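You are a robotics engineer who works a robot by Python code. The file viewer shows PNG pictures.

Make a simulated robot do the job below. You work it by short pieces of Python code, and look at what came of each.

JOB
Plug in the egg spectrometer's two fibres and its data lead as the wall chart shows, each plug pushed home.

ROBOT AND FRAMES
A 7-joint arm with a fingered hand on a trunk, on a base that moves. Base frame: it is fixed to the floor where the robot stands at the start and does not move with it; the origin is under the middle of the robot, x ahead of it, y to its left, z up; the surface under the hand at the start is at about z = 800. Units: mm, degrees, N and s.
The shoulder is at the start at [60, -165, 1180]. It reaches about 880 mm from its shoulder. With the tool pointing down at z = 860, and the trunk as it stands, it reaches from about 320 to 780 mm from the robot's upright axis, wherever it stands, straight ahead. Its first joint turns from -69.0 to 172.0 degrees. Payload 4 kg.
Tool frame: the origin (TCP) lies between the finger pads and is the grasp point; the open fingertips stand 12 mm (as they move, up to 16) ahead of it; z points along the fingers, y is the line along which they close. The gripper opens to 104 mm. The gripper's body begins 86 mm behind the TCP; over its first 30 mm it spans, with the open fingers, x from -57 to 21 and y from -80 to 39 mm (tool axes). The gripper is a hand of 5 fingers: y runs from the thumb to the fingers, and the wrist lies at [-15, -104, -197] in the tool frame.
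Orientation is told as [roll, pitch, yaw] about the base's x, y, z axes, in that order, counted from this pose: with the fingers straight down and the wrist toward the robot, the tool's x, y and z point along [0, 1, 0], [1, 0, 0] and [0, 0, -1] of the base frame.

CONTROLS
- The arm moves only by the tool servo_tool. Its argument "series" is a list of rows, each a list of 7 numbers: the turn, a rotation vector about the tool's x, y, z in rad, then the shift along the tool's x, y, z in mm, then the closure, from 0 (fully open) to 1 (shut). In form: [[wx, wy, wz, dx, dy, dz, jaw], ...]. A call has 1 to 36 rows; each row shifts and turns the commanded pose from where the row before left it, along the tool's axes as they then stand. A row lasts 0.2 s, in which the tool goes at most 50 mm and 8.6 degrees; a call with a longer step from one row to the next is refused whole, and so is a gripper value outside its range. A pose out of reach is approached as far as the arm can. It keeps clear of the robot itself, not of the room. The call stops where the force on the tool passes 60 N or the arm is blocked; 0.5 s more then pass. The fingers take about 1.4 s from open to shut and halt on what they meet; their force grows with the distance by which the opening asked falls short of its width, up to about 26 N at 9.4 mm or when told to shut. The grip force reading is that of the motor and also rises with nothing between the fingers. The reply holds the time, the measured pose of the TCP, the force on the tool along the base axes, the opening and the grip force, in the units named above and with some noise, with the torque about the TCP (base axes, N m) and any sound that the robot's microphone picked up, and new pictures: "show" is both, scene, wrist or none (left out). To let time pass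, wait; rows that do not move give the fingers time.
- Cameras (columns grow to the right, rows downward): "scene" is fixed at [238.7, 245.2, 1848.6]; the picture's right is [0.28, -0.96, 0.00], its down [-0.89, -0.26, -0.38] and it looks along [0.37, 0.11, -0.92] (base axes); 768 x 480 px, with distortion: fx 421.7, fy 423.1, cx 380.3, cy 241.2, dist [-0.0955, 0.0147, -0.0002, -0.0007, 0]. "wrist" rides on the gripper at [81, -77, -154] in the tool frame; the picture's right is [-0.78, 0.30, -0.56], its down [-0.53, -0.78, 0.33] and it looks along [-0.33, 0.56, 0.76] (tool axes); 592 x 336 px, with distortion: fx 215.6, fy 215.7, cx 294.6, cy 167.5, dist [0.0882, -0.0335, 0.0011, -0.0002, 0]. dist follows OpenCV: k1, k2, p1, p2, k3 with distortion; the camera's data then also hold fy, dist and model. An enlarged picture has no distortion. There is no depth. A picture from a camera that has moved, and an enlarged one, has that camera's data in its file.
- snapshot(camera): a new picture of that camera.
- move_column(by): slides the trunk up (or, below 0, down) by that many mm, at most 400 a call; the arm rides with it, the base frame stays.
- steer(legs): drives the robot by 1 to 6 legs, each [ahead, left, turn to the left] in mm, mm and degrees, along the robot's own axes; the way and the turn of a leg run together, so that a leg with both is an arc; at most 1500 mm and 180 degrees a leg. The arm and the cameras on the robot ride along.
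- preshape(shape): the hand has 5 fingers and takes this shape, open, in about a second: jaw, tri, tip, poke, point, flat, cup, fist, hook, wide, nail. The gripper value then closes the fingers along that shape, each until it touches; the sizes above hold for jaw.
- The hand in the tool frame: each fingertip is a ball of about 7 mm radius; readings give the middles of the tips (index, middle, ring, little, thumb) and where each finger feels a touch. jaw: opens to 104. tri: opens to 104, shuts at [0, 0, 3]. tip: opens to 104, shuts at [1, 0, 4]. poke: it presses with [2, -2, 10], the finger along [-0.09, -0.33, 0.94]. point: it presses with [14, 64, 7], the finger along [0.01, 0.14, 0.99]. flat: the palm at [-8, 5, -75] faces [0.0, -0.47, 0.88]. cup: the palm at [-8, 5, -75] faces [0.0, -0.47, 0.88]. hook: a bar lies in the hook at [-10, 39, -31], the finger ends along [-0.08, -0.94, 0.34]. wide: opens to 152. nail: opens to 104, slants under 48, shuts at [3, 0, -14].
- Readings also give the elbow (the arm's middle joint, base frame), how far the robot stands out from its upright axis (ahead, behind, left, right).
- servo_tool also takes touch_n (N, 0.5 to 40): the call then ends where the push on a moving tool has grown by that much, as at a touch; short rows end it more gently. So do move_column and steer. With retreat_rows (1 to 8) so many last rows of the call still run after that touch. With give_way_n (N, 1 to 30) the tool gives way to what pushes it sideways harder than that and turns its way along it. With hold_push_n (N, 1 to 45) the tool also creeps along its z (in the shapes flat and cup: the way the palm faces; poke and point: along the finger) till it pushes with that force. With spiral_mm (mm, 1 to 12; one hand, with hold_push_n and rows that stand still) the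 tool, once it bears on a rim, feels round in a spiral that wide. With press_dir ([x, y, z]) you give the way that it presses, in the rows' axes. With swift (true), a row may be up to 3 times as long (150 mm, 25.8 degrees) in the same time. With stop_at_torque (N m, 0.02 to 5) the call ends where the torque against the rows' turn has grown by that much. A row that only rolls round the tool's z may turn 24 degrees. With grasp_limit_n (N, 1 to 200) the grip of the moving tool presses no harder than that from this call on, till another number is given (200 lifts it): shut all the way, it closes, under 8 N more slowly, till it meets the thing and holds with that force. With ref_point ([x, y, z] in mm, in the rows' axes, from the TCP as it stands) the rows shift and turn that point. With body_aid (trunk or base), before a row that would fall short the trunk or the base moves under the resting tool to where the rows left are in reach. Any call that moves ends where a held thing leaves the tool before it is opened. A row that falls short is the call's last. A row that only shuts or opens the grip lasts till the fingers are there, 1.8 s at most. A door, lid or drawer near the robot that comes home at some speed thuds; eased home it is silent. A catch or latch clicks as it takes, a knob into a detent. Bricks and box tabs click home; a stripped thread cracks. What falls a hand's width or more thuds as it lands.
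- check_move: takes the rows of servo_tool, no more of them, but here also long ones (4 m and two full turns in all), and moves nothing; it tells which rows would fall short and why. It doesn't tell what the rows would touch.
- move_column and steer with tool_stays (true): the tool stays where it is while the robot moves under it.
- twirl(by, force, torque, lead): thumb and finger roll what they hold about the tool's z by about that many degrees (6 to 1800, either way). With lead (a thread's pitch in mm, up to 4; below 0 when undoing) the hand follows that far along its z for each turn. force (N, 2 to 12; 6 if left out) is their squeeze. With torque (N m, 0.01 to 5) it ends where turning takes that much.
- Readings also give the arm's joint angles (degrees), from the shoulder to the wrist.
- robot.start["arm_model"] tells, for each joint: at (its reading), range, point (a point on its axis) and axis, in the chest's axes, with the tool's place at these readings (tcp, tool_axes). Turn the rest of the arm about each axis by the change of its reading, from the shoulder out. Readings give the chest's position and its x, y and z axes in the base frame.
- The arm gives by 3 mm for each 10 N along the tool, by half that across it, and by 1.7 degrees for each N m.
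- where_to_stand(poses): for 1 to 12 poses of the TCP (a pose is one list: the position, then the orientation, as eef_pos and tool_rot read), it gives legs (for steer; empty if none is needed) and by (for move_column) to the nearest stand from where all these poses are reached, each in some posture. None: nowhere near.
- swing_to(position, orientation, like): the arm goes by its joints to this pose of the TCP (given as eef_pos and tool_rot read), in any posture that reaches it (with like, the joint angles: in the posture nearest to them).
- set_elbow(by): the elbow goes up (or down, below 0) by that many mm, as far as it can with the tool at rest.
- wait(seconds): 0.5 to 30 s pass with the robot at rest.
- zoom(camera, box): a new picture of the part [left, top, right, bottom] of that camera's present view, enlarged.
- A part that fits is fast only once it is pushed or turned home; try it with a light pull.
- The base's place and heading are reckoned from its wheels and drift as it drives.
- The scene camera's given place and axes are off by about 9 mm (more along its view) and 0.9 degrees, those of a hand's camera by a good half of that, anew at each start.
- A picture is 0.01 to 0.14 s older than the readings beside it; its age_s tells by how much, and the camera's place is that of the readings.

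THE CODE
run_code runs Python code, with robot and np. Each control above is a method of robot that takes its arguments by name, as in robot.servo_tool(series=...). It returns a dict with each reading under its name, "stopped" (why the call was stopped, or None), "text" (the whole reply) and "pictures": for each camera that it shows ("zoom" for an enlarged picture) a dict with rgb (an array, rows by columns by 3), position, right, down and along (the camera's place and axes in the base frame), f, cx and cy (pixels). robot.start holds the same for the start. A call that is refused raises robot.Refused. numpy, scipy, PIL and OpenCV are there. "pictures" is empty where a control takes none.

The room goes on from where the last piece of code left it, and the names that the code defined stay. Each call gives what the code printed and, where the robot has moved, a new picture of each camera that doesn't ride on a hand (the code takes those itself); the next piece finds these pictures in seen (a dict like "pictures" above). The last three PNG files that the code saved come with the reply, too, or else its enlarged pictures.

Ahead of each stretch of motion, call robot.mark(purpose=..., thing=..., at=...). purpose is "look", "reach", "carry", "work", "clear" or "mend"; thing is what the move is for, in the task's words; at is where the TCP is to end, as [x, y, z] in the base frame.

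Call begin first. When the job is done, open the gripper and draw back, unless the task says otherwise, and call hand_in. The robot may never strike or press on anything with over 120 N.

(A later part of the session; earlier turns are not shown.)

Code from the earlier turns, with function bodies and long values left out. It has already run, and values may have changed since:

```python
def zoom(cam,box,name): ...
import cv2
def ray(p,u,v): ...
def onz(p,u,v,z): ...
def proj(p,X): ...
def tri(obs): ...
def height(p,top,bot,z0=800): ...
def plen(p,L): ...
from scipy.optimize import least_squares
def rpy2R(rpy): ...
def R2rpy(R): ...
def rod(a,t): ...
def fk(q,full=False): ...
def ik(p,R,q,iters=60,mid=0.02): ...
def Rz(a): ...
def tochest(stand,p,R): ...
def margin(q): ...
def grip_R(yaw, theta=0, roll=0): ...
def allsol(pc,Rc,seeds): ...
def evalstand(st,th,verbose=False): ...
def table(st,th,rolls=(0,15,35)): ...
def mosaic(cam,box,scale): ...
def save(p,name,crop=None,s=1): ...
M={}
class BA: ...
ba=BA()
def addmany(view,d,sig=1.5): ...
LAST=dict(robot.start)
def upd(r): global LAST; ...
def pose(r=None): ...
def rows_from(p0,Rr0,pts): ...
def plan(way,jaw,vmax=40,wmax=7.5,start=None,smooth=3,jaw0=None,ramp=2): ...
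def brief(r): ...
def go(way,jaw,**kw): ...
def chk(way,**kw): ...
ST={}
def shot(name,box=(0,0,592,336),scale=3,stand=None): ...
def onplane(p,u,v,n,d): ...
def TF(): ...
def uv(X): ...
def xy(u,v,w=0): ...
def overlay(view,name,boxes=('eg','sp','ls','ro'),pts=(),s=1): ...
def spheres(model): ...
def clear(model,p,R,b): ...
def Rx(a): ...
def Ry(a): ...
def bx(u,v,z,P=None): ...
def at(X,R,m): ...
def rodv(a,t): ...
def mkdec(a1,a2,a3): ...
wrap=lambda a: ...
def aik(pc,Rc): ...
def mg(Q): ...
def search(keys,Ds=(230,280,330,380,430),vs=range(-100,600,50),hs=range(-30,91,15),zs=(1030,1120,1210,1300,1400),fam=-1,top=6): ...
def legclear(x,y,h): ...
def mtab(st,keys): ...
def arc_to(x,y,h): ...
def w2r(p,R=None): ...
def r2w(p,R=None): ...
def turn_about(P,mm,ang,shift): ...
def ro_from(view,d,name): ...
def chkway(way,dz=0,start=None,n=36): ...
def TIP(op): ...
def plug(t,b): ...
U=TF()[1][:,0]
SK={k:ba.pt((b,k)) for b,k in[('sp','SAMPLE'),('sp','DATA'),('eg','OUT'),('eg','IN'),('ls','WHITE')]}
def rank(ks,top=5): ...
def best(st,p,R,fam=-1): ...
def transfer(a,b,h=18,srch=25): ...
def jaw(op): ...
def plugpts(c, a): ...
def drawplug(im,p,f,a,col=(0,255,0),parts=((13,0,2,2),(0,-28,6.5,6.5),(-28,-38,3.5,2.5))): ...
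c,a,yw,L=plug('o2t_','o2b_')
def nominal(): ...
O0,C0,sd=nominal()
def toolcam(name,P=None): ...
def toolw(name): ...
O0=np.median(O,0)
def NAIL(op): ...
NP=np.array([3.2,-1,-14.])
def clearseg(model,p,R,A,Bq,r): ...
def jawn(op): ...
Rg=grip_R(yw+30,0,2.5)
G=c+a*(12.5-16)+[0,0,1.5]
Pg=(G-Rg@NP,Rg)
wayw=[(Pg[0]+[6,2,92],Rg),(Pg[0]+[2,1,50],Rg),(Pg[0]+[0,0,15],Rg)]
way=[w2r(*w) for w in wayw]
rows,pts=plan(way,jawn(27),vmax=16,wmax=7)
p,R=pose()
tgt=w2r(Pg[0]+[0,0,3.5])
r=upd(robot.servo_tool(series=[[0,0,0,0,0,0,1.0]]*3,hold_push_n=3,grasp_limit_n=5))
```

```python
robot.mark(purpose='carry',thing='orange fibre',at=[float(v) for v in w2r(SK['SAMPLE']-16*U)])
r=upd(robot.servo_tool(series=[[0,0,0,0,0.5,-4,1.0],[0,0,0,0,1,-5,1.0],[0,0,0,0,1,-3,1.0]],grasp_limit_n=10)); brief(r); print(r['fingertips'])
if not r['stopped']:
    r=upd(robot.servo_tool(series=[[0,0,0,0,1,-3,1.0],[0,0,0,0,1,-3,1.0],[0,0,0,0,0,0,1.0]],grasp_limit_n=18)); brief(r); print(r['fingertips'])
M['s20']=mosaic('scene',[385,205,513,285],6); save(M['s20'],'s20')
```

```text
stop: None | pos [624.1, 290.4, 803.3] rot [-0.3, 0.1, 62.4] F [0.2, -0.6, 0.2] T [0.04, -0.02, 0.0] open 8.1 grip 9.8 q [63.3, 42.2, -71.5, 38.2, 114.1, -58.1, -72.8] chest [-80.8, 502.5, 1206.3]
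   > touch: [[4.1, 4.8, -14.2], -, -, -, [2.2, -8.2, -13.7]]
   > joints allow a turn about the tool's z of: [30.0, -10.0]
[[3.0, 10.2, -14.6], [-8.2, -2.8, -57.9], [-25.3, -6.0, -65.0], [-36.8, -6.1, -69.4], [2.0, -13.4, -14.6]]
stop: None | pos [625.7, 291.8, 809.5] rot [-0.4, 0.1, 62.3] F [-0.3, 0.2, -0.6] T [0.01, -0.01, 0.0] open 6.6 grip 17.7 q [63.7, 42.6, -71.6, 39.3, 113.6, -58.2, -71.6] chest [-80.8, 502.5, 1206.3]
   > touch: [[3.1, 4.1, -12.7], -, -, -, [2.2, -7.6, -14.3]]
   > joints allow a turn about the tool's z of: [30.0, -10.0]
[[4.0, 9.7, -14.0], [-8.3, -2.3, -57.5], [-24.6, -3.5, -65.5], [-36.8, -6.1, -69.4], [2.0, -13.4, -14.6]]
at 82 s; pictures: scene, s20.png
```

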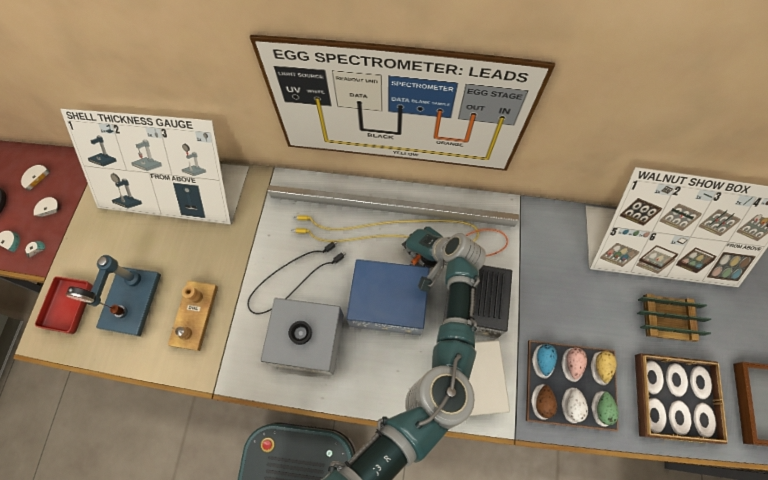

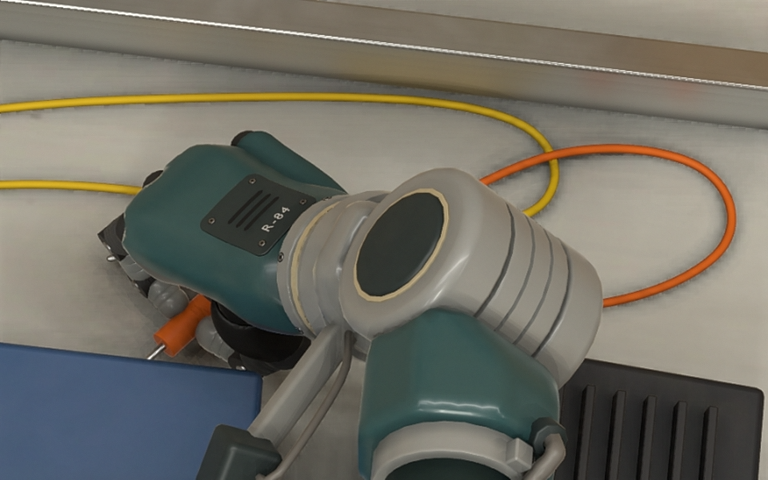

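```python
def visible(model,p,R,X):
    S=spheres(model[:-1]); o=O0; d=R.T@(X-p)-o; L=np.linalg.norm(d); d/=L
    t=np.clip((S[:,:3]-o)@d,0,L); gap=(np.linalg.norm(S[:,:3]-o-t[:,None]*d,axis=1)-S[:,3]).min()
    cc=C0.T@d; return round(float(gap),1),(np.array([294.6,167.5])+215.6*cc[:2]/cc[2]).round()
NP=np.array([3.0,-1.8,-14.0]); UY=TF()[2]
def P_at(X,yaw,th=0,ro=0): R=grip_R(yaw,th,ro); return (np.array(X,float)-R@NP,R)
for u_,v_,h_,ty in[(-50,-150,115,10),(-50,-160,115,0),(-50,-160,115,-15),(-60,-160,110,-30),(-50,-170,125,10)]:
    P=P_at(xy(u_,v_,h_),ty+90,0,0); cam=uv(P[0]+P[1]@O0)
    print((u_,v_,h_,ty),'cam',cam,[visible(NAIL(9),*P,ba.pt(('sp',k))) for k in('SAMPLE','BLANK','DATA')],[clear(NAIL(9),*P,b) for b in('sp','ro4','ls')])
p,R=r2w(*pose()); X0=p+R@NP
wayw=[P_at(X0+[8,6,100],150),P_at(xy(90,-160,125),125),P_at(xy(-50,-165,120),92)]
rest=[P_at(xy(-62,-140,100),35,0,5),P_at(xy(-60,-145.5,50),UY,0,10),P_at(xy(-38,-145.5,35.5),UY,0,10),P_at(xy(-17,-145.5,35.5),UY,0,10)]
rows,pts=plan([w2r(*w) for w in wayw+rest],1,vmax=30)
for pp,RR,j in pts[::2]: print(uv(r2w(pp+RR@NP)),[clear(NAIL(9),*r2w(pp,RR),b) for b in('sp','ls','ro4','eg')])
chk([w2r(*w) for w in wayw+rest])
```

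```text
(-50, -150, 115, 10) cam [-127.   -72.4  254.7] [(21.9, array([274., 179.])), (54.9, array([233., 152.])), (54.9, array([186., 122.]))] [(33.7, 0), (25.2, 3), (71.6, 2)]
(-50, -160, 115, 0) cam [-112.4  -70.3  254.7] [(34.2, array([260., 173.])), (54.9, array([213., 152.])), (54.9, array([156., 127.]))] [(33.8, 0), (17.8, 3), (67.6, 2)]
(-50, -160, 115, -15) cam [-87.  -57.2 254.7] [(42.4, array([249., 173.])), (54.9, array([195., 164.])), (54.9, array([125., 153.]))] [(34.8, 0), (17.5, 2), (68.2, 1)]
(-60, -160, 110, -30) cam [-69.1 -51.1 249.7] [(50.6, array([238., 166.])), (54.9, array([180., 170.])), (54.9, array([ 99., 176.]))] [(40.9, 0), (15.6, 2), (72.6, 0)]
(-50, -170, 125, 10) cam [-127.   -92.4  264.7] [(36.9, array([256., 173.])), (54.9, array([215., 146.])), (54.9, array([167., 115.]))] [(42.2, 0), (26.6, 2), (68.2, 2)]
[ 193.5 -149.9   32.1] [(6.9, 4), (29.3, 7), (121.7, 8), (187.1, 8)]
[ 196.7 -147.8   80.5] [(15.2, 4), (46.9, 4), (148.7, 8), (208.7, 8)]
[ 163.9 -150.5  121.8] [(28.7, 4), (60.7, 4), (161.6, 8), (213.1, 0)]
[ 106.4 -157.1  124.2] [(29.6, 0), (59.2, 4), (106.9, 4), (189.2, 0)]
[  48.7 -161.2  123.4] [(28.9, 0), (58.9, 3), (57.9, 4), (176.4, 0)]
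[  -6.2 -162.8  121.2] [(26.6, 0), (52.5, 3), (41.8, 3), (177.8, 0)]
[ -38.2 -160.4  117.5] [(30.3, 0), (61.7, 2), (20.7, 3), (167.9, 4)]
[ -52.5 -155.6  113. ] [(34.5, 0), (70.4, 1), (17.3, 3), (153.6, 4)]
[ -57.  -149.6  107.8] [(36.7, 0), (73.5, 0), (20.8, 3), (139.4, 4)]
[ -59.4 -144.7   99.8] [(38.6, 0), (73.5, 0), (26.0, 2), (127.2, 4)]
[ -60.9 -142.2   85.6] [(39.8, 0), (74.5, 0), (24.6, 1), (118.7, 4)]
[ -58.8 -144.4   59.1] [(41.5, 0), (70.3, 0), (13.7, 1), (116.6, 4)]
[ -26.7 -145.5   35.5] [(12.0, 4), (41.2, 0), (7.3, 1), (115.2, 7)]
24 rows: every row is in reach
fingertips at the last pose, as now bent (base frame): [[416.0, 252.0, 835.0], [404.0, 253.0, 881.0], [387.0, 251.0, 888.0], [375.0, 250.0, 893.0], [411.0, 273.0, 840.0]]
at 82 s; pictures: scene
```

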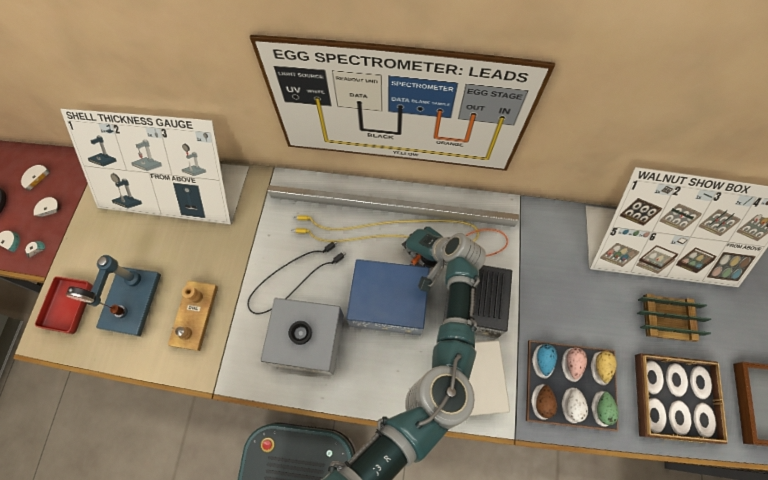

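```python
wayw[-1]=P_at(xy(-55,-152,114),95)
go([w2r(*w) for w in wayw],1.0,vmax=28); print(LAST['fingertips'])
shot('w21',(130,80,400,270),5); ba.view('w21',M['w21'],stand=2)
M['s21']=mosaic('scene',[340,205,520,370],4); ba.view('s21',M['s21']); save(M['s21'],'s21')
```

```text
stop: None | pos [378.6, 246.0, 902.9] rot [0.3, 0.1, 5.6] F [1.1, 0.4, -0.1] T [-0.02, 0.01, -0.02] open 6.4 grip 17.6 q [59.3, 95.5, -82.8, 129.4, 43.4, -45.8, 59.7] chest [-84.0, 502.3, 1206.0]
   > touch: [[3.8, 5.2, -13.0], -, -, -, [3.7, -8.0, -14.6]]
   > joints allow a turn about the tool's z of: [120.0, -210.0]
   rows 15 err [-1.5 -1.   1.8] [0.3 0.1 0.4]
[[4.0, 9.7, -14.0], [-8.3, -2.3, -57.5], [-24.2, -4.4, -65.7], [-37.5, -5.3, -71.4], [3.0, -12.7, -15.0]]
at 86 s; pictures: scene, w21.png, s21.png
```

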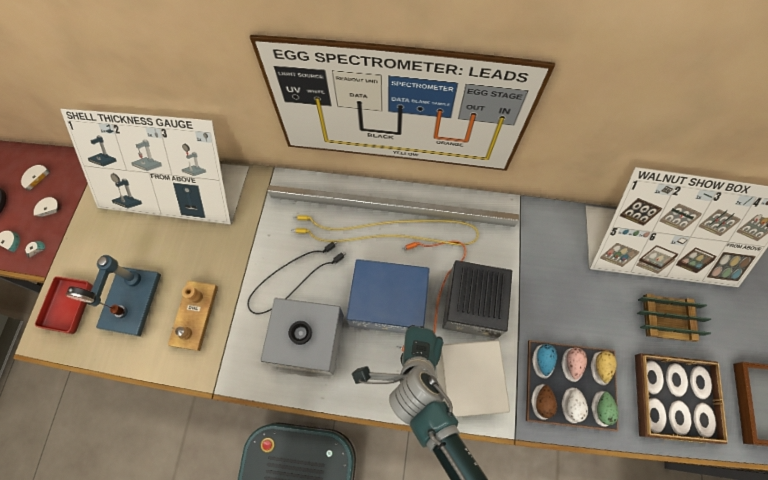

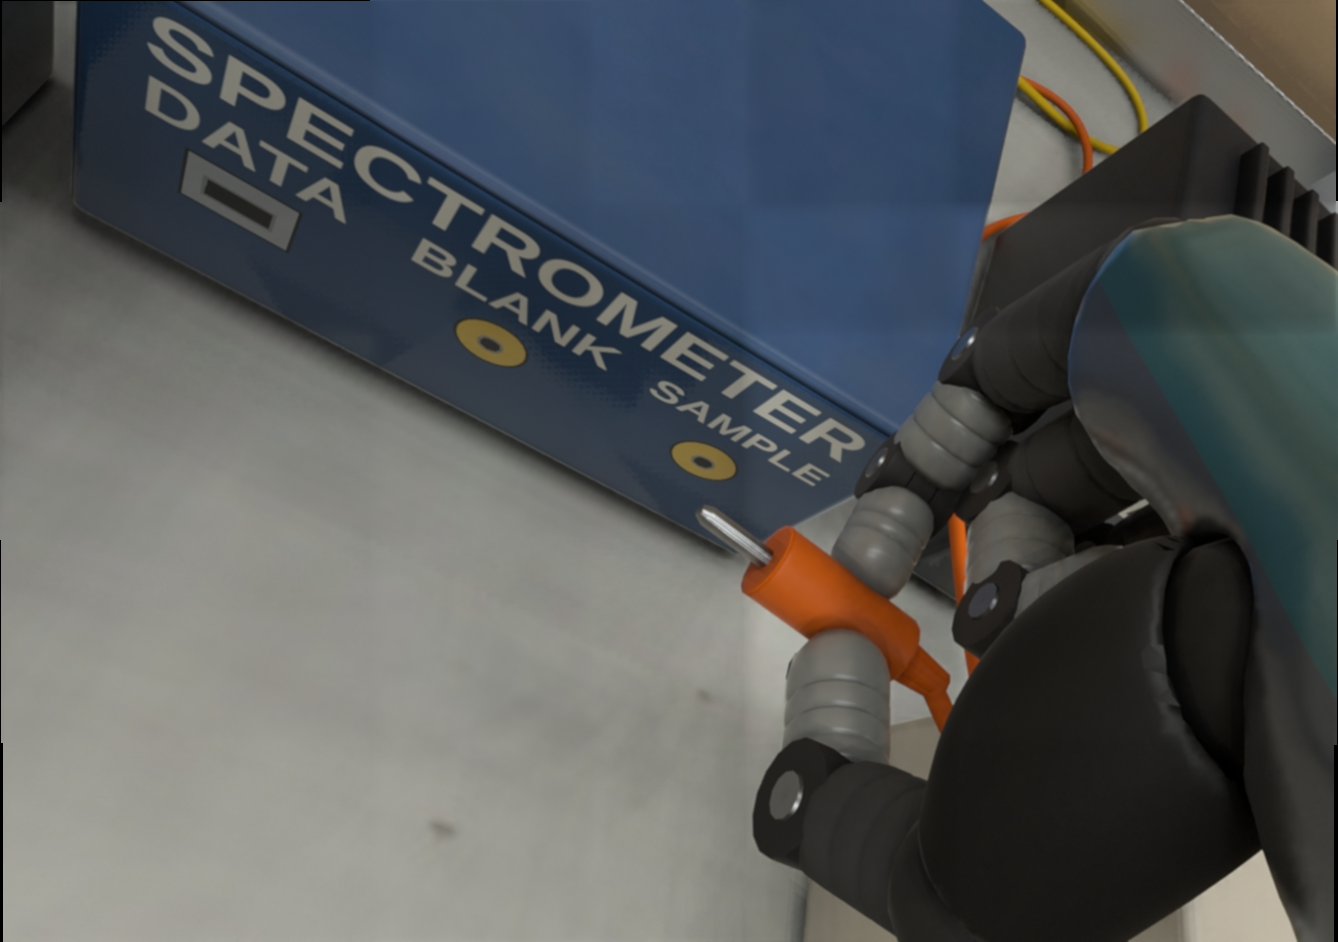

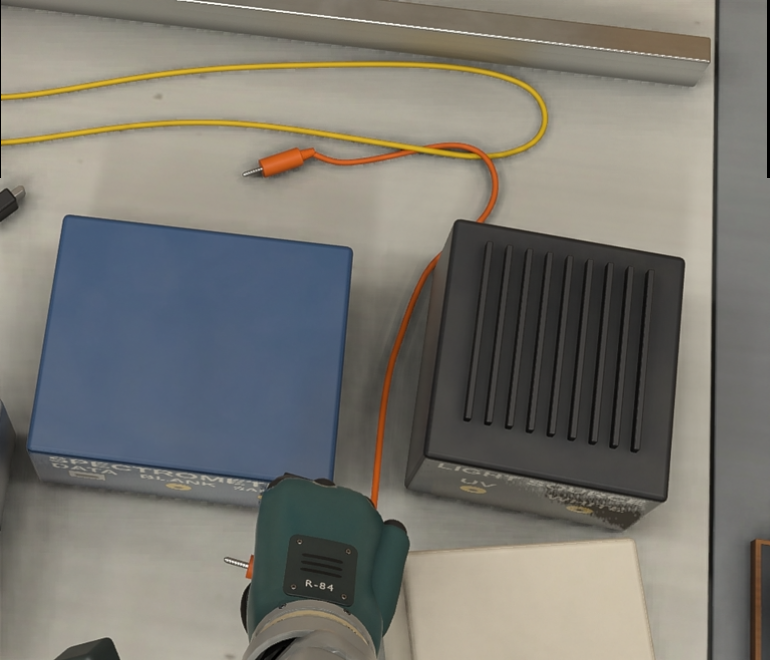

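```python
def ring(p,u,v,h=60):
    im=p['rgb'][max(0,v-h):v+h,max(0,u-h):u+h].astype(float); ye=(im[...,0]+im[...,1])/2-im[...,2]
    thr=(np.percentile(ye,99)+np.median(ye))/2; mk=(cv2.GaussianBlur(ye,(0,0),0.8)>thr).astype(np.uint8)
    cs,_=cv2.findContours(mk,cv2.RETR_EXTERNAL,cv2.CHAIN_APPROX_NONE); cc=max(cs,key=cv2.contourArea); (x,y),ax,an=cv2.fitEllipse(cc)
    return x+max(0,u-h),y+max(0,v-h),ax
def cmask(p,col):
    hsv=cv2.cvtColor(cv2.GaussianBlur(p['rgb'],(0,0),0.8),cv2.COLOR_RGB2HSV).astype(int)
    if col=='o': return (hsv[...,0]<16)&(hsv[...,1]>130)&(hsv[...,2]>50)
    return (hsv[...,0]>17)&(hsv[...,0]<32)&(hsv[...,1]>140)&(hsv[...,2]>50)
DIM=np.array([13.,27.5,6.5])
def hull(p,f,a,s0,s1,r0,r1):
    e1=np.cross(a,[0,0,1.]); e1/=np.linalg.norm(e1); e2=np.cross(a,e1); t=np.linspace(0,2*np.pi,72,endpoint=False)
    X=np.vstack([f+a*s+r*(np.outer(np.cos(t),e1)+np.outer(np.sin(t),e2)) for s,r in((s0,r0),(s1,r1))])
    from scipy.spatial import ConvexHull
    return ConvexHull(proj(p,X)).equations
def avec(yaw,pit): y,t=np.radians([yaw,pit]); return np.array([np.cos(t)*np.cos(y),np.cos(t)*np.sin(y),np.sin(t)])
def contour(p,col,seed):
    mk=cmask(p,col).astype(np.uint8); n,lab=cv2.connectedComponents(mk); mk=(lab==lab[seed[1],seed[0]]).astype(np.uint8)
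    cs,_=cv2.findContours(mk,cv2.RETR_EXTERNAL,cv2.CHAIN_APPROX_NONE); C=max(cs,key=len)[:,0,:].astype(float); return C[np.linalg.norm(C-seed,axis=1)<135][::3]
def silres(p,C,f,a,D):
    H=hull(p,f,a,0,-D[1],D[2],D[2]); return (C@H[:,:2].T+H[:,2]).max(1)+0.5
# plug size from the views in which it lies on the table
for n,seed,tip in[('w14',(495,477),(328,398)),('w13',(350,525),(226,470)),('w17',(347,568),(242,521))]:
    p=ba.camd(n); C=contour(p,'o',seed); f0=c+12.5*a
    def rf(x):
        D=x[3:]; f=np.r_[x[:2],ba.P['zt'][0]+D[2]]; aa=avec(x[2],0); return np.r_[silres(p,C,f,aa,D),3*(proj(p,f+aa*D[0])-tip)]
    x=np.r_[f0[:2],yw,DIM]
    for fs in(8,3,1): x=least_squares(rf,x,loss='cauchy',f_scale=fs).x
    with np.printoptions(precision=2): print(n,x)
for k,q in(('SAMPLE',(704,461)),('BLANK',(490,343))):
    rr=ring(M['w21'],*q); print(k,rr); ba.add('w21',('sp',k),rr[0],rr[1],0.8)
ba.add('w21',('sp','DATA'),238.5,200,1)
addmany('w21',{'sp tBR':(1030,38),'ls tBL':(1201,92),'sp bFL':(71,207)},3)
rr=ring(M['w4'],497,525,25); print(rr); ba.add('w4',('sp','SAMPLE'),rr[0],rr[1],0.7); ba.views['w4']['stand']=0
rr=ring(M['w5'],744,934,25); print(rr); ba.add('w5',('sp','SAMPLE'),rr[0],rr[1],0.7)
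ba.solve(); ba.show(('st','zt','wrist','sock','pose_sp','dim_sp','v_w21'))
```

```text
w14 [612.49 299.68 119.02  13.59  29.42   6.43]
w13 [612.54 299.39 118.94  13.84  36.41   6.42]
w17 [609.82 298.27 121.47  13.61  41.16   6.35]
SAMPLE (703.3569068908691, 460.3661804199219, (31.87693977355957, 66.47246551513672))
BLANK (490.44773864746094, 342.1614875793457, (36.100833892822266, 75.21659851074219))
(497.2084655761719, 524.6499061584473, (18.544340133666992, 33.52115249633789))
(744.1334190368652, 932.6934928894043, (11.682211875915527, 33.65168380737305))
rms 0.69 n 218
  res ('w0', ('ro', 'bFR')) [-9.3 -0.7]
wrist [ 0.61 -0.17 -1.22  0.03 -0.74  0.47] +- [0.64 0.61 0.75 0.1  0.1  0.12]
zt [801.5] +- [0.73]
pose_sp [493.29 328.54   9.12] +- [0.67 0.88 0.19]
dim_sp [177.64 147.86  86.93] +- [0.5  0.45 0.76]
sock_OUT [41.14 37.98] +- [0.79 1.79]
sock_IN [-38.7   37.74] +- [0.69 1.46]
sock_UV [31.49 35.51] +- [0.62 2.09]
sock_WHITE [-33.05  35.09] +- [0.66 2.09]
sock_DATA [56.89 39.03] +- [0.36 0.92]
sock_BLANK [ 0.33 38.39] +- [0.33 0.87]
sock_SAMPLE [-56.11  38.37] +- [0.32 0.85]
sock_RDATA [-0.19 35.8 ] +- [1.24 6.06]
st1 [-0.78 -0.99  0.09] +- [0.56 0.7  0.14]
st2 [-1.81 -4.54 -0.07] +- [0.79 0.95 0.16]
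v_w21 [-0.27 -0.19 -0.58 -0.03  0.03  0.03] +- [0.38 0.37 0.47 0.1  0.1  0.09]
at 86 s; pictures: none, as the robot has not moved
```

```python
DIM=np.array([13.7,28.,6.45])
def silres(p,C,f,a,D):
    H=hull(p,f,a,0,-D[1],D[2],D[2]); H2=hull(p,f,a,-D[1],-D[1]-9.5,3.6,2.6)
    return np.minimum((C@H[:,:2].T+H[:,2]).max(1),(C@H2[:,:2].T+H2[:,2]).max(1))+0.5
def inhand(n,col,seed,tip,scene=None,x0=None,draw=True):
    tc=toolcam(n); C=contour(tc,col,seed); ft=np.array(ST[n]['fingertips']); mid=(ft[0]+ft[4])/2
    def rf(x):
        f=x[:3]; aa=avec(x[3],x[4]); t=(mid-f)@aa; e=f+aa*t-mid
        r=[silres(tc,C,f,aa,DIM)*0.5,(proj(tc,f+aa*DIM[0])-tip),e/0.5]
        if scene:
            pw,Rw=toolw(n); r.append((proj(ba.camd(scene[0]),pw+Rw@(f+aa*DIM[0]))-scene[1])/2)
        return np.concatenate(r)
    x=np.array(x0 if x0 is not None else [19,-1.5,-15,0,-5.])
    for fs in(10,4,1.5,0.7): o=least_squares(rf,x,loss='cauchy',f_scale=fs); x=o.x
    f=x[:3]; aa=avec(x[3],x[4])
    with np.printoptions(precision=2): print('front',f,'yaw,pitch(+ = nose down)',x[3:],'tip',f+aa*DIM[0],'pinch behind front',((f-mid)@aa).round(1),'res',rf(x)[len(C):])
    if draw:
        im=tc['rgb'].copy(); drawplug(im,tc,f,aa,parts=((DIM[0],0,1.9,1.9),(0,-DIM[1],DIM[2],DIM[2]),(-DIM[1],-DIM[1]-9.5,3.6,2.6)))
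        u,v=seed; save(im,'ih',crop=(max(0,u-200),max(0,v-160),u+200,v+160),s=2.5)
    return f,aa
f,aa=inhand('w21','o',(830,600),(699,508))
f,aa=inhand('w21','o',(830,600),(699,508),scene=('s21',(224,561)))
```

```text
front [18.53  4.16 -2.99] yaw,pitch(+ = nose down) [18.01 20.73] tip [30.71  8.13  1.86] pinch behind front 19.1 res [-0.01 -0.25 -3.88  0.29  9.52]
front [18.55  4.14 -3.03] yaw,pitch(+ = nose down) [17.98 20.68] tip [30.74  8.09  1.8 ] pinch behind front 19.1 res [-0.05 -0.27 -3.84  0.27  9.46  5.08 -4.76]
at 86 s; pictures: ih.png
```

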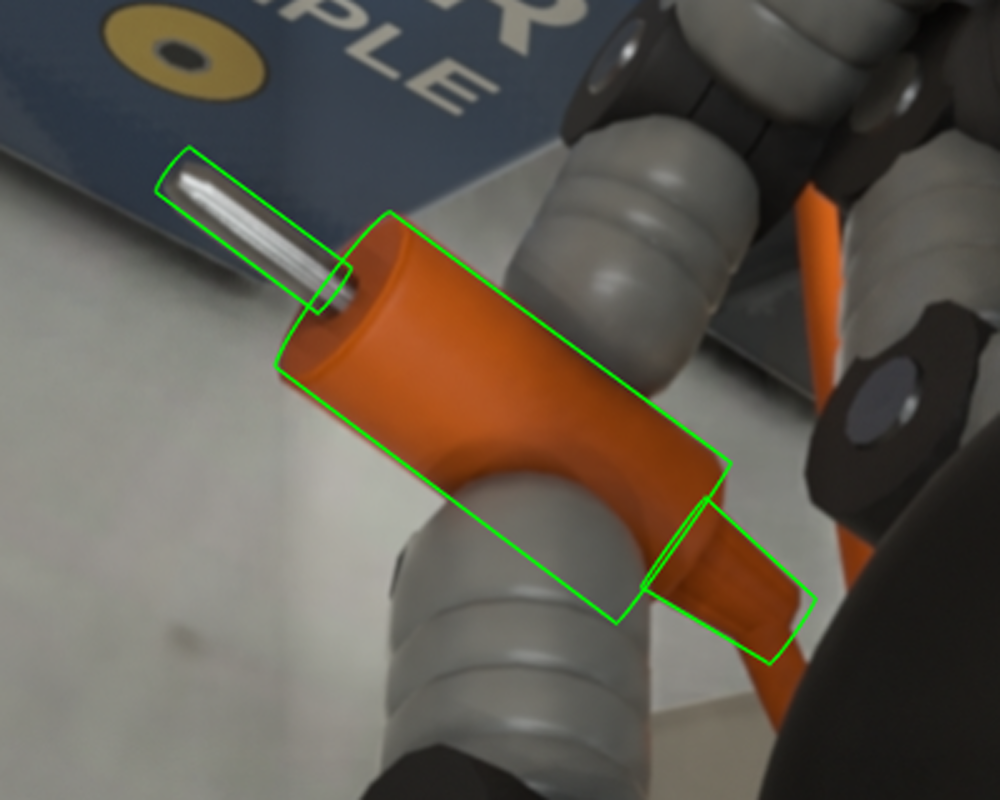

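```python
def inhand(n,col,seed,tip,base,scene=None,draw=True):
    tc=toolcam(n); C=contour(tc,col,seed); ft=np.array(ST[n]['fingertips']); mid=(ft[0]+ft[4])/2
    def rf(x,fs):
        f=x[:3]; aa=avec(x[3],x[4]); t=(mid-f)@aa; e=f+aa*t-mid; s=silres(tc,C,f,aa,DIM)
        r=[0.5*np.sign(s)*fs*np.sqrt(np.log1p((s/fs)**2)),(proj(tc,f+aa*DIM[0])-tip)/1.2,(proj(tc,f)-base)/1.5,e/0.6]
        if scene:
            pw,Rw=toolw(n); r.append((proj(ba.camd(scene[0]),pw+Rw@(f+aa*DIM[0]))-scene[1])/1.5)
        return np.concatenate(r)
    sol=[]
    for pit in(-25,-8,8):
        x=np.array([19,-1.5,-14+pit*0.3,0,pit])
        for fs in(10,4,1.5): o=least_squares(rf,x,args=(fs,)); x=o.x
        sol.append(o)
    o=min(sol,key=lambda o:o.cost); x=o.x; f=x[:3]; aa=avec(x[3],x[4])
    with np.printoptions(precision=2): print('front',f,'yaw,pitch(+ = nose down)',x[3:],'tip',f+aa*DIM[0],'pinch behind front',((f-mid)@aa).round(1),'res',rf(x,1.5)[len(C):],'costs',[round(s.cost) for s in sol])
    if draw:
        im=tc['rgb'].copy(); drawplug(im,tc,f,aa,parts=((DIM[0],0,1.9,1.9),(0,-0.01,DIM[2],DIM[2]),(0,-DIM[1],DIM[2],DIM[2]),(-DIM[1],-DIM[1]-9.5,3.6,2.6)))
        u,v=seed; save(im,'ih',crop=(max(0,u-200),max(0,v-160),u+200,v+160),s=2.5)
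    return f,aa
f,aa=inhand('w21','o',(830,600),(699,508),(768,559))
f,aa=inhand('w21','o',(830,600),(699,508),(768,559),scene=('s21',(224,561)))
```

```text
front [19.35  2.68 -5.68] yaw,pitch(+ = nose down) [19.48 22.62] tip [31.27  6.9  -0.41] pinch behind front 18.5 res [ 0.75  0.17 -2.27 -1.62 -0.37 -2.51  2.86] costs [80, 80, 80]
front [ 21.48  -0.88 -12.16] yaw,pitch(+ = nose down) [5.82 0.66] tip [ 35.11   0.51 -12.  ] pinch behind front 18.0 res [ 0.43  0.14 -0.44 -0.2   0.16 -2.01  3.56  0.42 -0.89] costs [85, 85, 85]
at 86 s; pictures: ih.png
```

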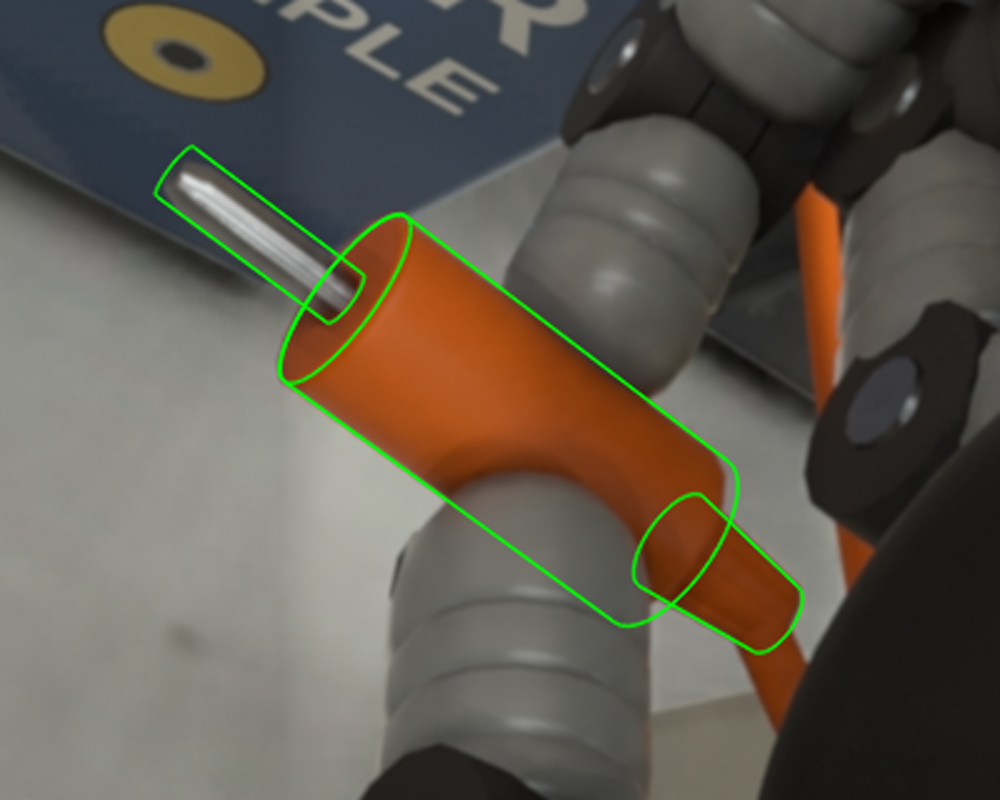

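```python
DIM=np.array([13.7,27.3,6.45])
def R_for(aa,head,roll=0,pit=0):
    zt_=np.array([0,0,1.]); y=np.cross(zt_,aa); y/=np.linalg.norm(y); A=np.stack([aa,y,np.cross(aa,y)],1)
    return grip_R(head,pit,roll)@A.T
def pose_for(tip_t,aa,X,head,roll=0):
    R=R_for(aa,head,roll); return (np.array(X,float)-R@tip_t,R)
tip=f+aa*DIM[0]; UY=ba.P['pose_sp'][2]; U=TF()[1][:,0]; SA=ba.pt(('sp','SAMPLE')); print(SA)
RO_=9
wayw=[P_at(xy(-62,-142,102),40,0,4),pose_for(tip,aa,SA-26*U+[0,0,22],UY,RO_),pose_for(tip,aa,SA-20*U,UY,RO_)]
seat=pose_for(f,aa,SA,UY,RO_); print('seated clearance',[clear(NAIL(9),*seat,b) for b in('sp','ro4','table')])
rows,pts=plan([w2r(*w) for w in wayw],1,vmax=22)
print([[clear(NAIL(9),*r2w(pp,RR),b)[0] for b in('sp','ro4')] for pp,RR,j in pts])
r=chk([w2r(*w) for w in wayw+[seat]])
if 'every row' in r['text']:
    go([w2r(*w) for w in wayw],1.0,vmax=22); print(LAST['fingertips'])
    shot('w22',(230,130,400,280),6); ba.view('w22',M['w22'],stand=2)
    M['s22']=mosaic('scene',[360,295,488,375],6); ba.view('s22',M['s22']); save(M['s22'],'s22')
```

```text
[429.2 261.4 839.9]
seated clearance [(4.7, 0), (8.6, 1), (30.4, 0)]
[[37.9, 21.4], [37.4, 20.7], [37.0, 20.3], [37.0, 20.6], [37.2, 21.5], [37.9, 23.4], [38.7, 25.9], [39.2, 26.9], [39.4, 26.7], [39.0, 24.0], [38.7, 18.7], [39.5, 12.1], [36.4, 11.1], [34.0, 10.8]]
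14 rows: every row is in reach
fingertips at the last pose, as now bent (base frame): [[418.0, 252.0, 839.0], [404.0, 253.0, 883.0], [387.0, 249.0, 891.0], [375.0, 248.0, 896.0], [411.0, 273.0, 843.0]]
stop: None | pos [378.1, 256.1, 824.6] rot [1.2, 8.9, -75.1] F [0.7, 1.0, 0.5] T [-0.02, 0.0, 0.02] open 6.4 grip 17.9 q [58.7, 69.8, -85.7, 117.6, 48.2, -93.5, 139.1] chest [-82.7, 502.2, 1207.8]
   > touch: [[3.3, 4.8, -13.0], -, -, -, [3.8, -7.9, -13.8]]
   > joints allow a turn about the tool's z of: [50.0, -90.0]
   rows 14 err [ 1.  -0.1 -2.5] [-0.1  0.4 -0.1]
[[4.0, 9.7, -14.0], [-8.3, -2.3, -57.5], [-24.2, -4.4, -65.7], [-37.5, -5.3, -71.4], [3.0, -12.7, -15.0]]
at 90 s; pictures: scene, w22.png, s22.png
```

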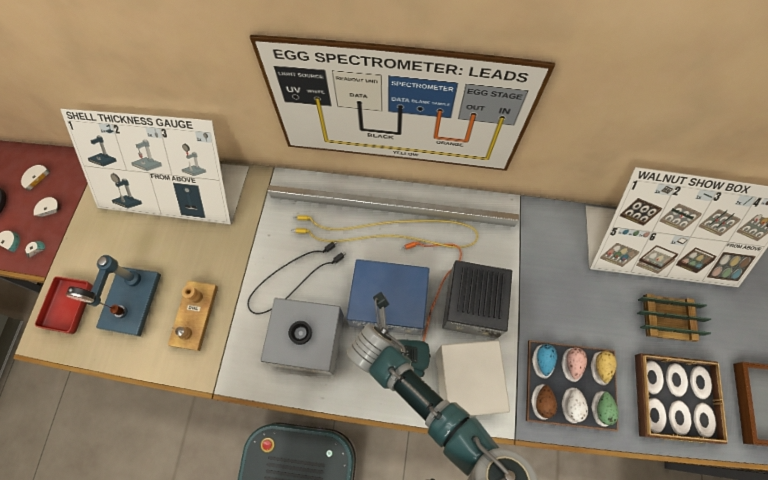

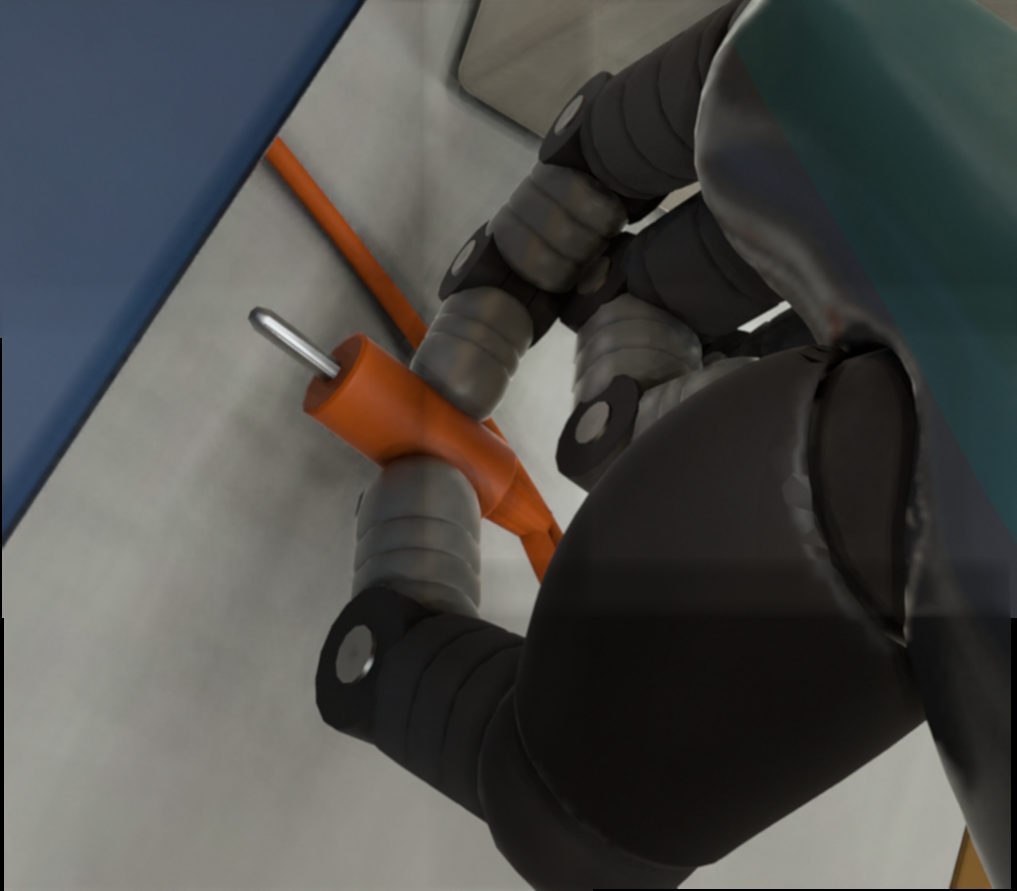

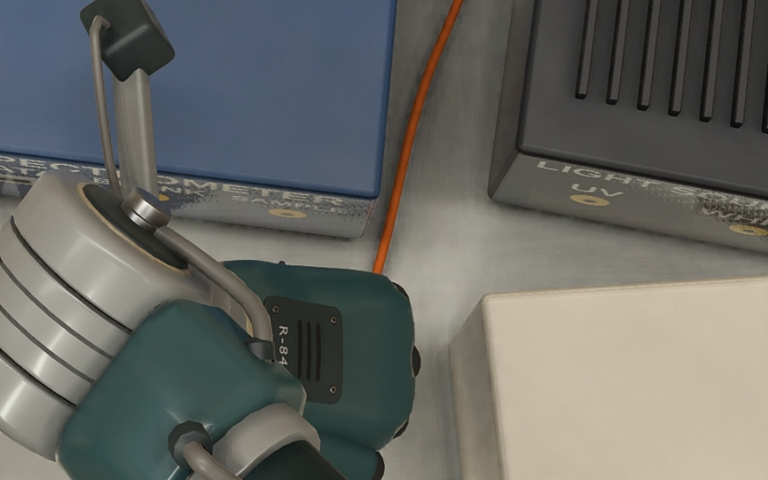

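```python
rr=ring(M['s22'],288,213,25); print(rr); ba.add('s22',('sp','SAMPLE'),rr[0],rr[1],0.7)
ba.solve()
f,aa=inhand('w22','o',(400,420),(251,310),(332,373),scene=('s22',(282,260.5)))
tip=f+aa*DIM[0]; SA=ba.pt(('sp','SAMPLE'))
pw,Rw=toolw('w22'); print('tip rel socket (u,v,w)',TF()[1].T@(pw+Rw@tip-SA),'axis',(TF()[1].T@Rw@aa*57.3))
pw,Rw=r2w(*pose()); print('by reading',TF()[1].T@(pw+Rw@tip-SA))
sc=ba.camd('s22'); print('scene only',TF()[1].T@(onz(sc,282,260.5,SA[2])-onz(sc,rr[0],rr[1],SA[2])))
```

```text
(287.03234672546387, 212.75288772583008, (6.5674333572387695, 37.911319732666016))
rms 0.69 n 219
  res ('w0', ('ro', 'bFR')) [-9.3 -0.8]
front [ 21.61  -0.6  -11.55] yaw,pitch(+ = nose down) [7.61 3.12] tip [ 35.17   1.21 -10.81] pinch behind front 18.2 res [ 0.54  0.41  0.68 -0.77  0.16 -2.51  3.26  2.42  0.57] costs [123, 123, 123]
tip rel socket (u,v,w) [-18.9  -1.3  -2.7] axis [57.2 -1.6 -3.1]
by reading [-18.8  -0.9  -4.1]
scene only [-19.3   0.    0. ]
at 90 s; pictures: ih.png
```

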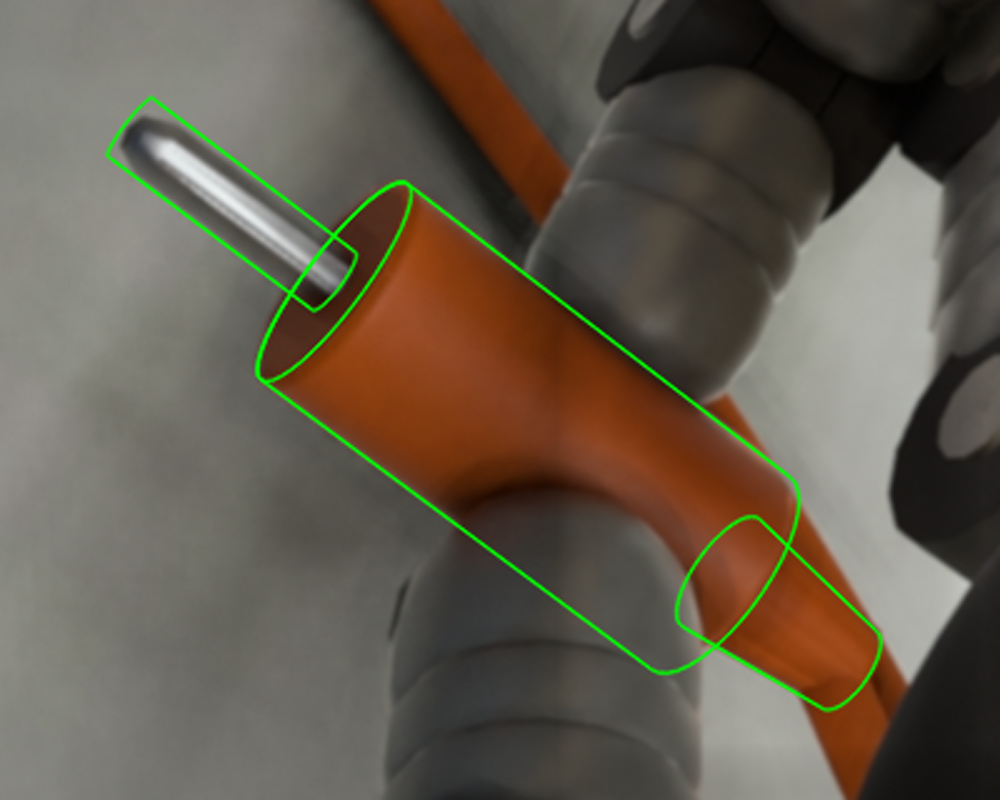

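```python
def wdir(d): return w2r(np.zeros(3),np.eye(3))[1]@np.array(d,float)
def steps(L,jw=1.0,**kw):
    p,R=pose(); r=upd(robot.servo_tool(series=[[0,0,0,*map(float,R.T@wdir(d)),jw] for d in L],**kw)); brief(r); return r
UP=np.array([0,0,1.])
tip=np.array([35.5,0.2,-12.7]); aa=avec(5.8,0.5); f=tip-aa*DIM[0]
def rel(S,pt): pw,Rw=r2w(*pose()); return TF()[1].T@(pw+Rw@pt-S)
robot.mark(purpose='work',thing='orange fibre',at=[float(v) for v in w2r(pose_for(f,aa,SA,UY,RO_)[0])])
r=steps([5*U+1.3*UP,5*U,4*U]+[1.5*U]*11,touch_n=3); print('tip',rel(SA,tip))
```

```text
stop: stopped in row 12: the force on the tool changed by as much as was asked; the commanded pose now lies on the row's line, as far along as the tool got | pos [402.0, 260.7, 829.2] rot [1.8, 8.9, -75.2] F [0.3, -0.7, -0.3] T [-0.01, 0.01, -0.01] open 6.5 grip 17.7 q [59.6, 67.6, -84.3, 113.7, 48.8, -93.6, 136.9] chest [-82.6, 502.1, 1207.9]
   > touch: [[2.8, 5.4, -12.9], -, -, -, [2.2, -8.1, -14.2]]
   > joints allow a turn about the tool's z of: [50.0, -90.0]
   > stopped in row 12: the force on the tool changed by as much as was asked; the commanded pose now lies on the row's line, as far along as the tool got
tip [5.6 0.4 2.9]
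at 93 s; pictures: scene
```

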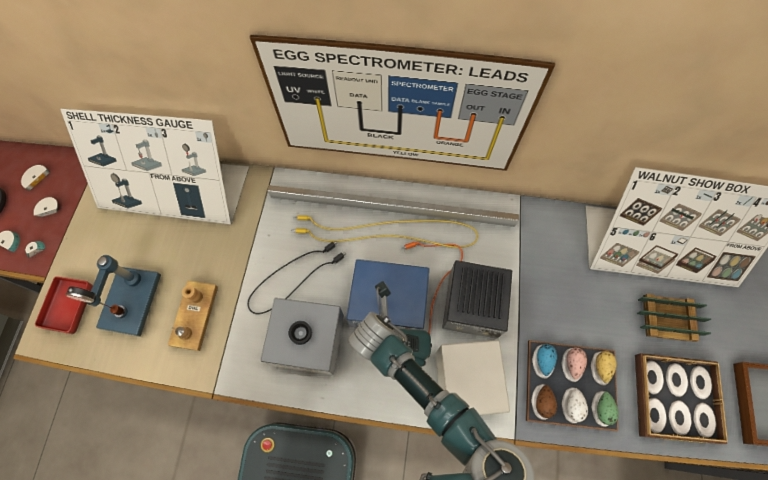

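```python
shot('w23',(230,130,400,280),6)
tc=toolcam('w23'); im=tc['rgb'].copy(); drawplug(im,tc,f,aa,parts=((DIM[0],0,1.6,1.6),(0,-DIM[1],DIM[2],DIM[2]),(-DIM[1],-DIM[1]-9.5,3.6,2.6))); save(im,'w23')
M['s23']=mosaic('scene',[360,295,488,375],6); save(M['s23'],'s23')
```

```text
at 93 s; pictures: w23.png, s23.png
```

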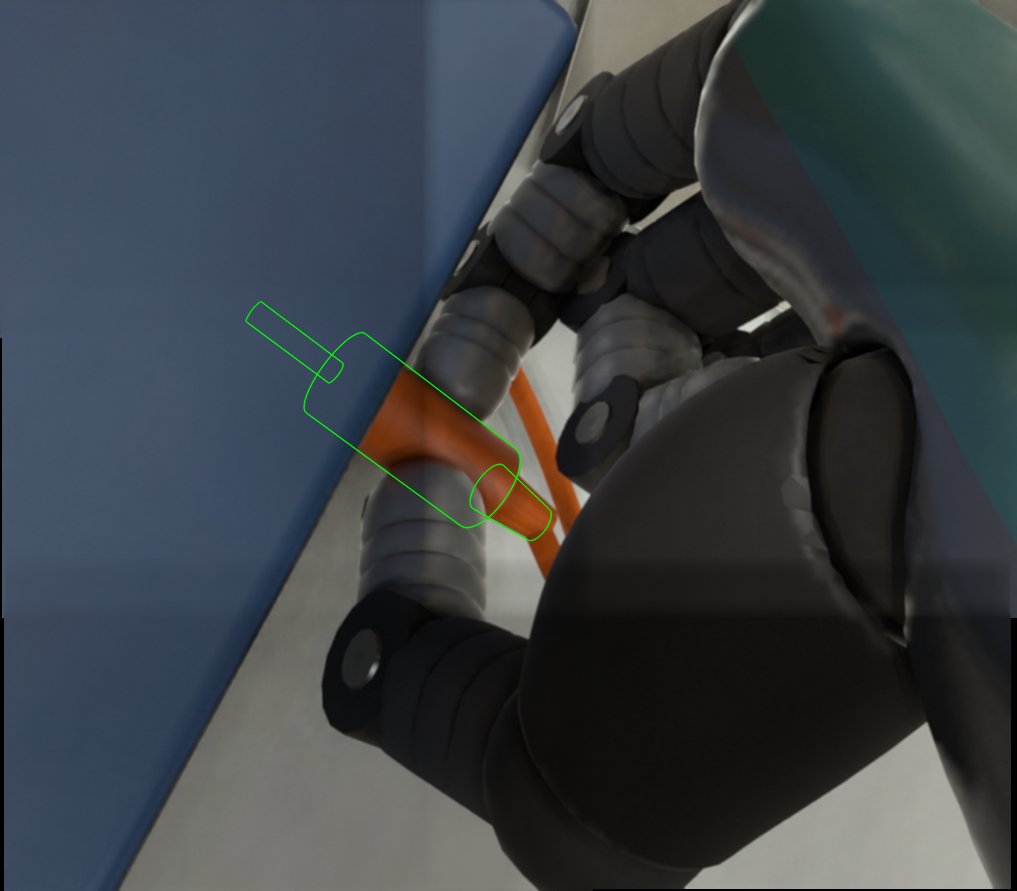

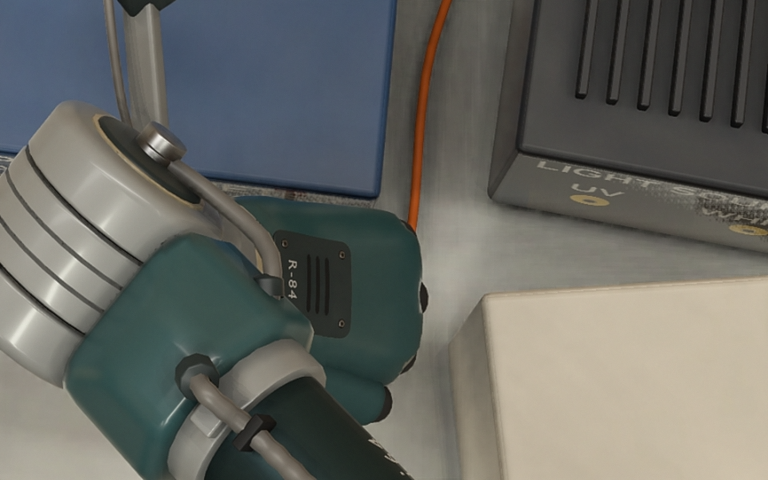

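```python
r=steps([1.2*U]*13,touch_n=12); print('tip',rel(SA,tip),r['fingertips'])
shot('w24',(230,130,400,280),6)
tc=toolcam('w24'); im=tc['rgb'].copy(); drawplug(im,tc,f,aa,parts=((DIM[0],0,1.6,1.6),(0,-DIM[1],DIM[2],DIM[2]),(-DIM[1],-DIM[1]-9.5,3.6,2.6))); save(im,'w24')
```

```text
stop: stopped in row 12: the force on the tool changed by as much as was asked; the commanded pose now lies on the row's line, as far along as the tool got | pos [407.5, 261.1, 828.1] rot [1.3, 8.8, -75.3] F [-5.5, -1.6, 0.2] T [0.03, -0.06, -0.01] open 6.5 grip 18.1 q [59.6, 66.6, -83.8, 112.2, 49.2, -93.9, 136.1] chest [-84.1, 502.3, 1206.4]
   > touch: [[3.3, 3.9, -12.7], -, -, -, [1.6, -8.0, -14.4]]
   > joints allow a turn about the tool's z of: [50.0, -90.0]
   > stopped in row 12: the force on the tool changed by as much as was asked; the commanded pose now lies on the row's line, as far along as the tool got
tip [11.3 -0.1  1.5] [[4.0, 9.7, -14.0], [-8.3, -2.3, -57.5], [-24.2, -4.4, -65.7], [-37.5, -5.3, -71.4], [1.3, -13.1, -15.7]]
at 96 s; pictures: scene, w24.png
```

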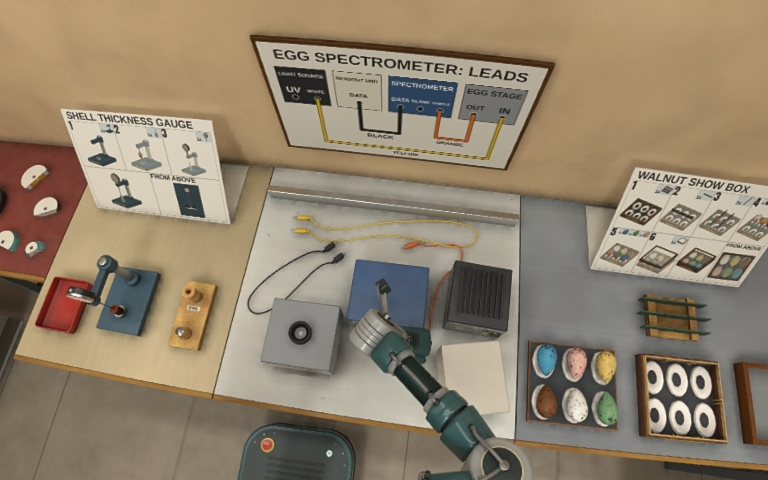

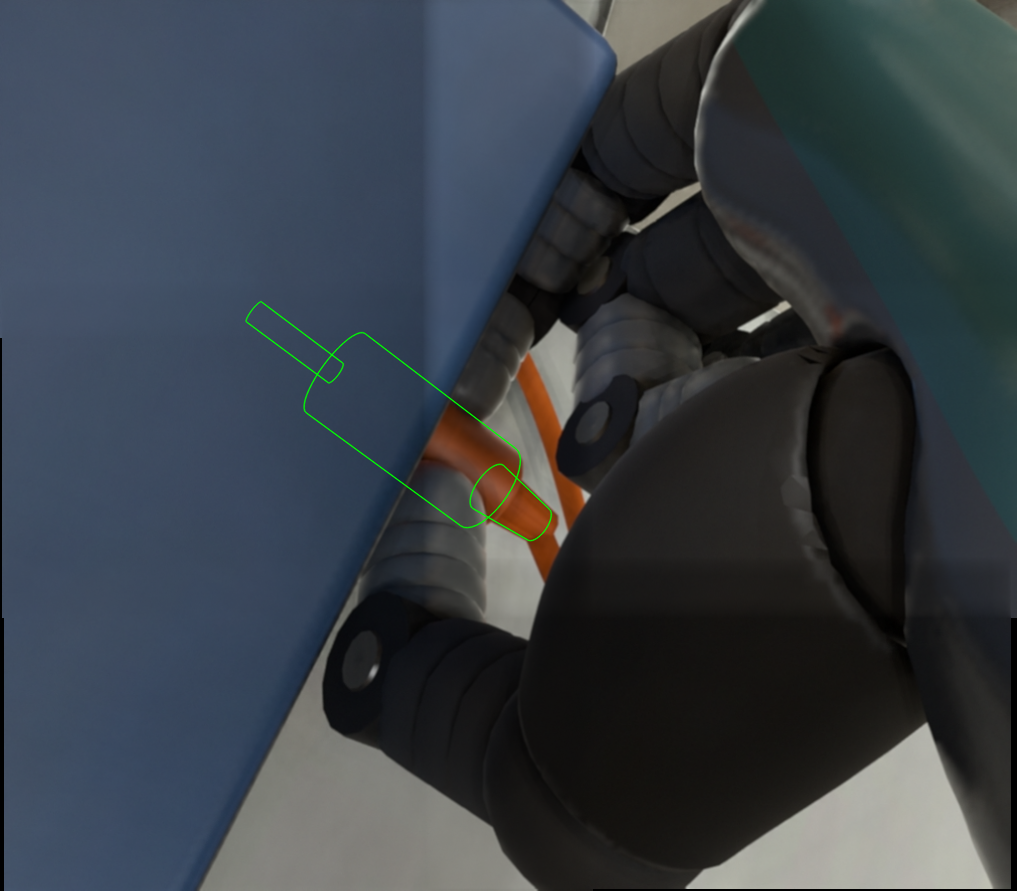

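```python
def press(n,rows=6,jw=1.0,d=None,**kw):
    p,R=pose(); r=upd(robot.servo_tool(series=[[0,0,0,0,0,0,jw]]*rows,hold_push_n=n,press_dir=[float(v) for v in R.T@wdir(U if d is None else d)],**kw)); brief(r); return r
r=press(16,8); print('tip',rel(SA,tip),r['fingertips'])
shot('w25',(230,130,400,280),6)
tc=toolcam('w25'); im=tc['rgb'].copy(); drawplug(im,tc,f,aa,parts=((DIM[0],0,1.6,1.6),(0,-DIM[1],DIM[2],DIM[2]),(-DIM[1],-DIM[1]-9.5,3.6,2.6))); save(im,'w25')
M['s25']=mosaic('scene',[340,250,468,330],6); ba.view('s25',M['s25']); overlay('s25','os25',('sp',))
```

```text
stop: None | pos [412.0, 262.5, 828.4] rot [1.3, 8.8, -75.5] F [-13.6, -3.2, 1.2] T [0.07, -0.19, -0.1] open 6.5 grip 17.9 q [59.9, 65.5, -83.5, 110.6, 49.6, -94.2, 135.4] chest [-85.6, 501.2, 1206.2]
   > mean force: [-9.67, -3.0, 1.32]
   > touch: [[3.7, 4.5, -13.1], -, -, -, [1.1, -8.3, -13.9]]
   > joints allow a turn about the tool's z of: [60.0, -90.0]
   > heard: snap
tip [15.9  0.5  1.8] [[4.0, 9.7, -14.0], [-8.3, -2.3, -57.5], [-24.2, -4.4, -65.7], [-37.5, -5.3, -71.4], [1.3, -13.1, -15.7]]
at 98 s; pictures: scene, w25.png, os25.png
```

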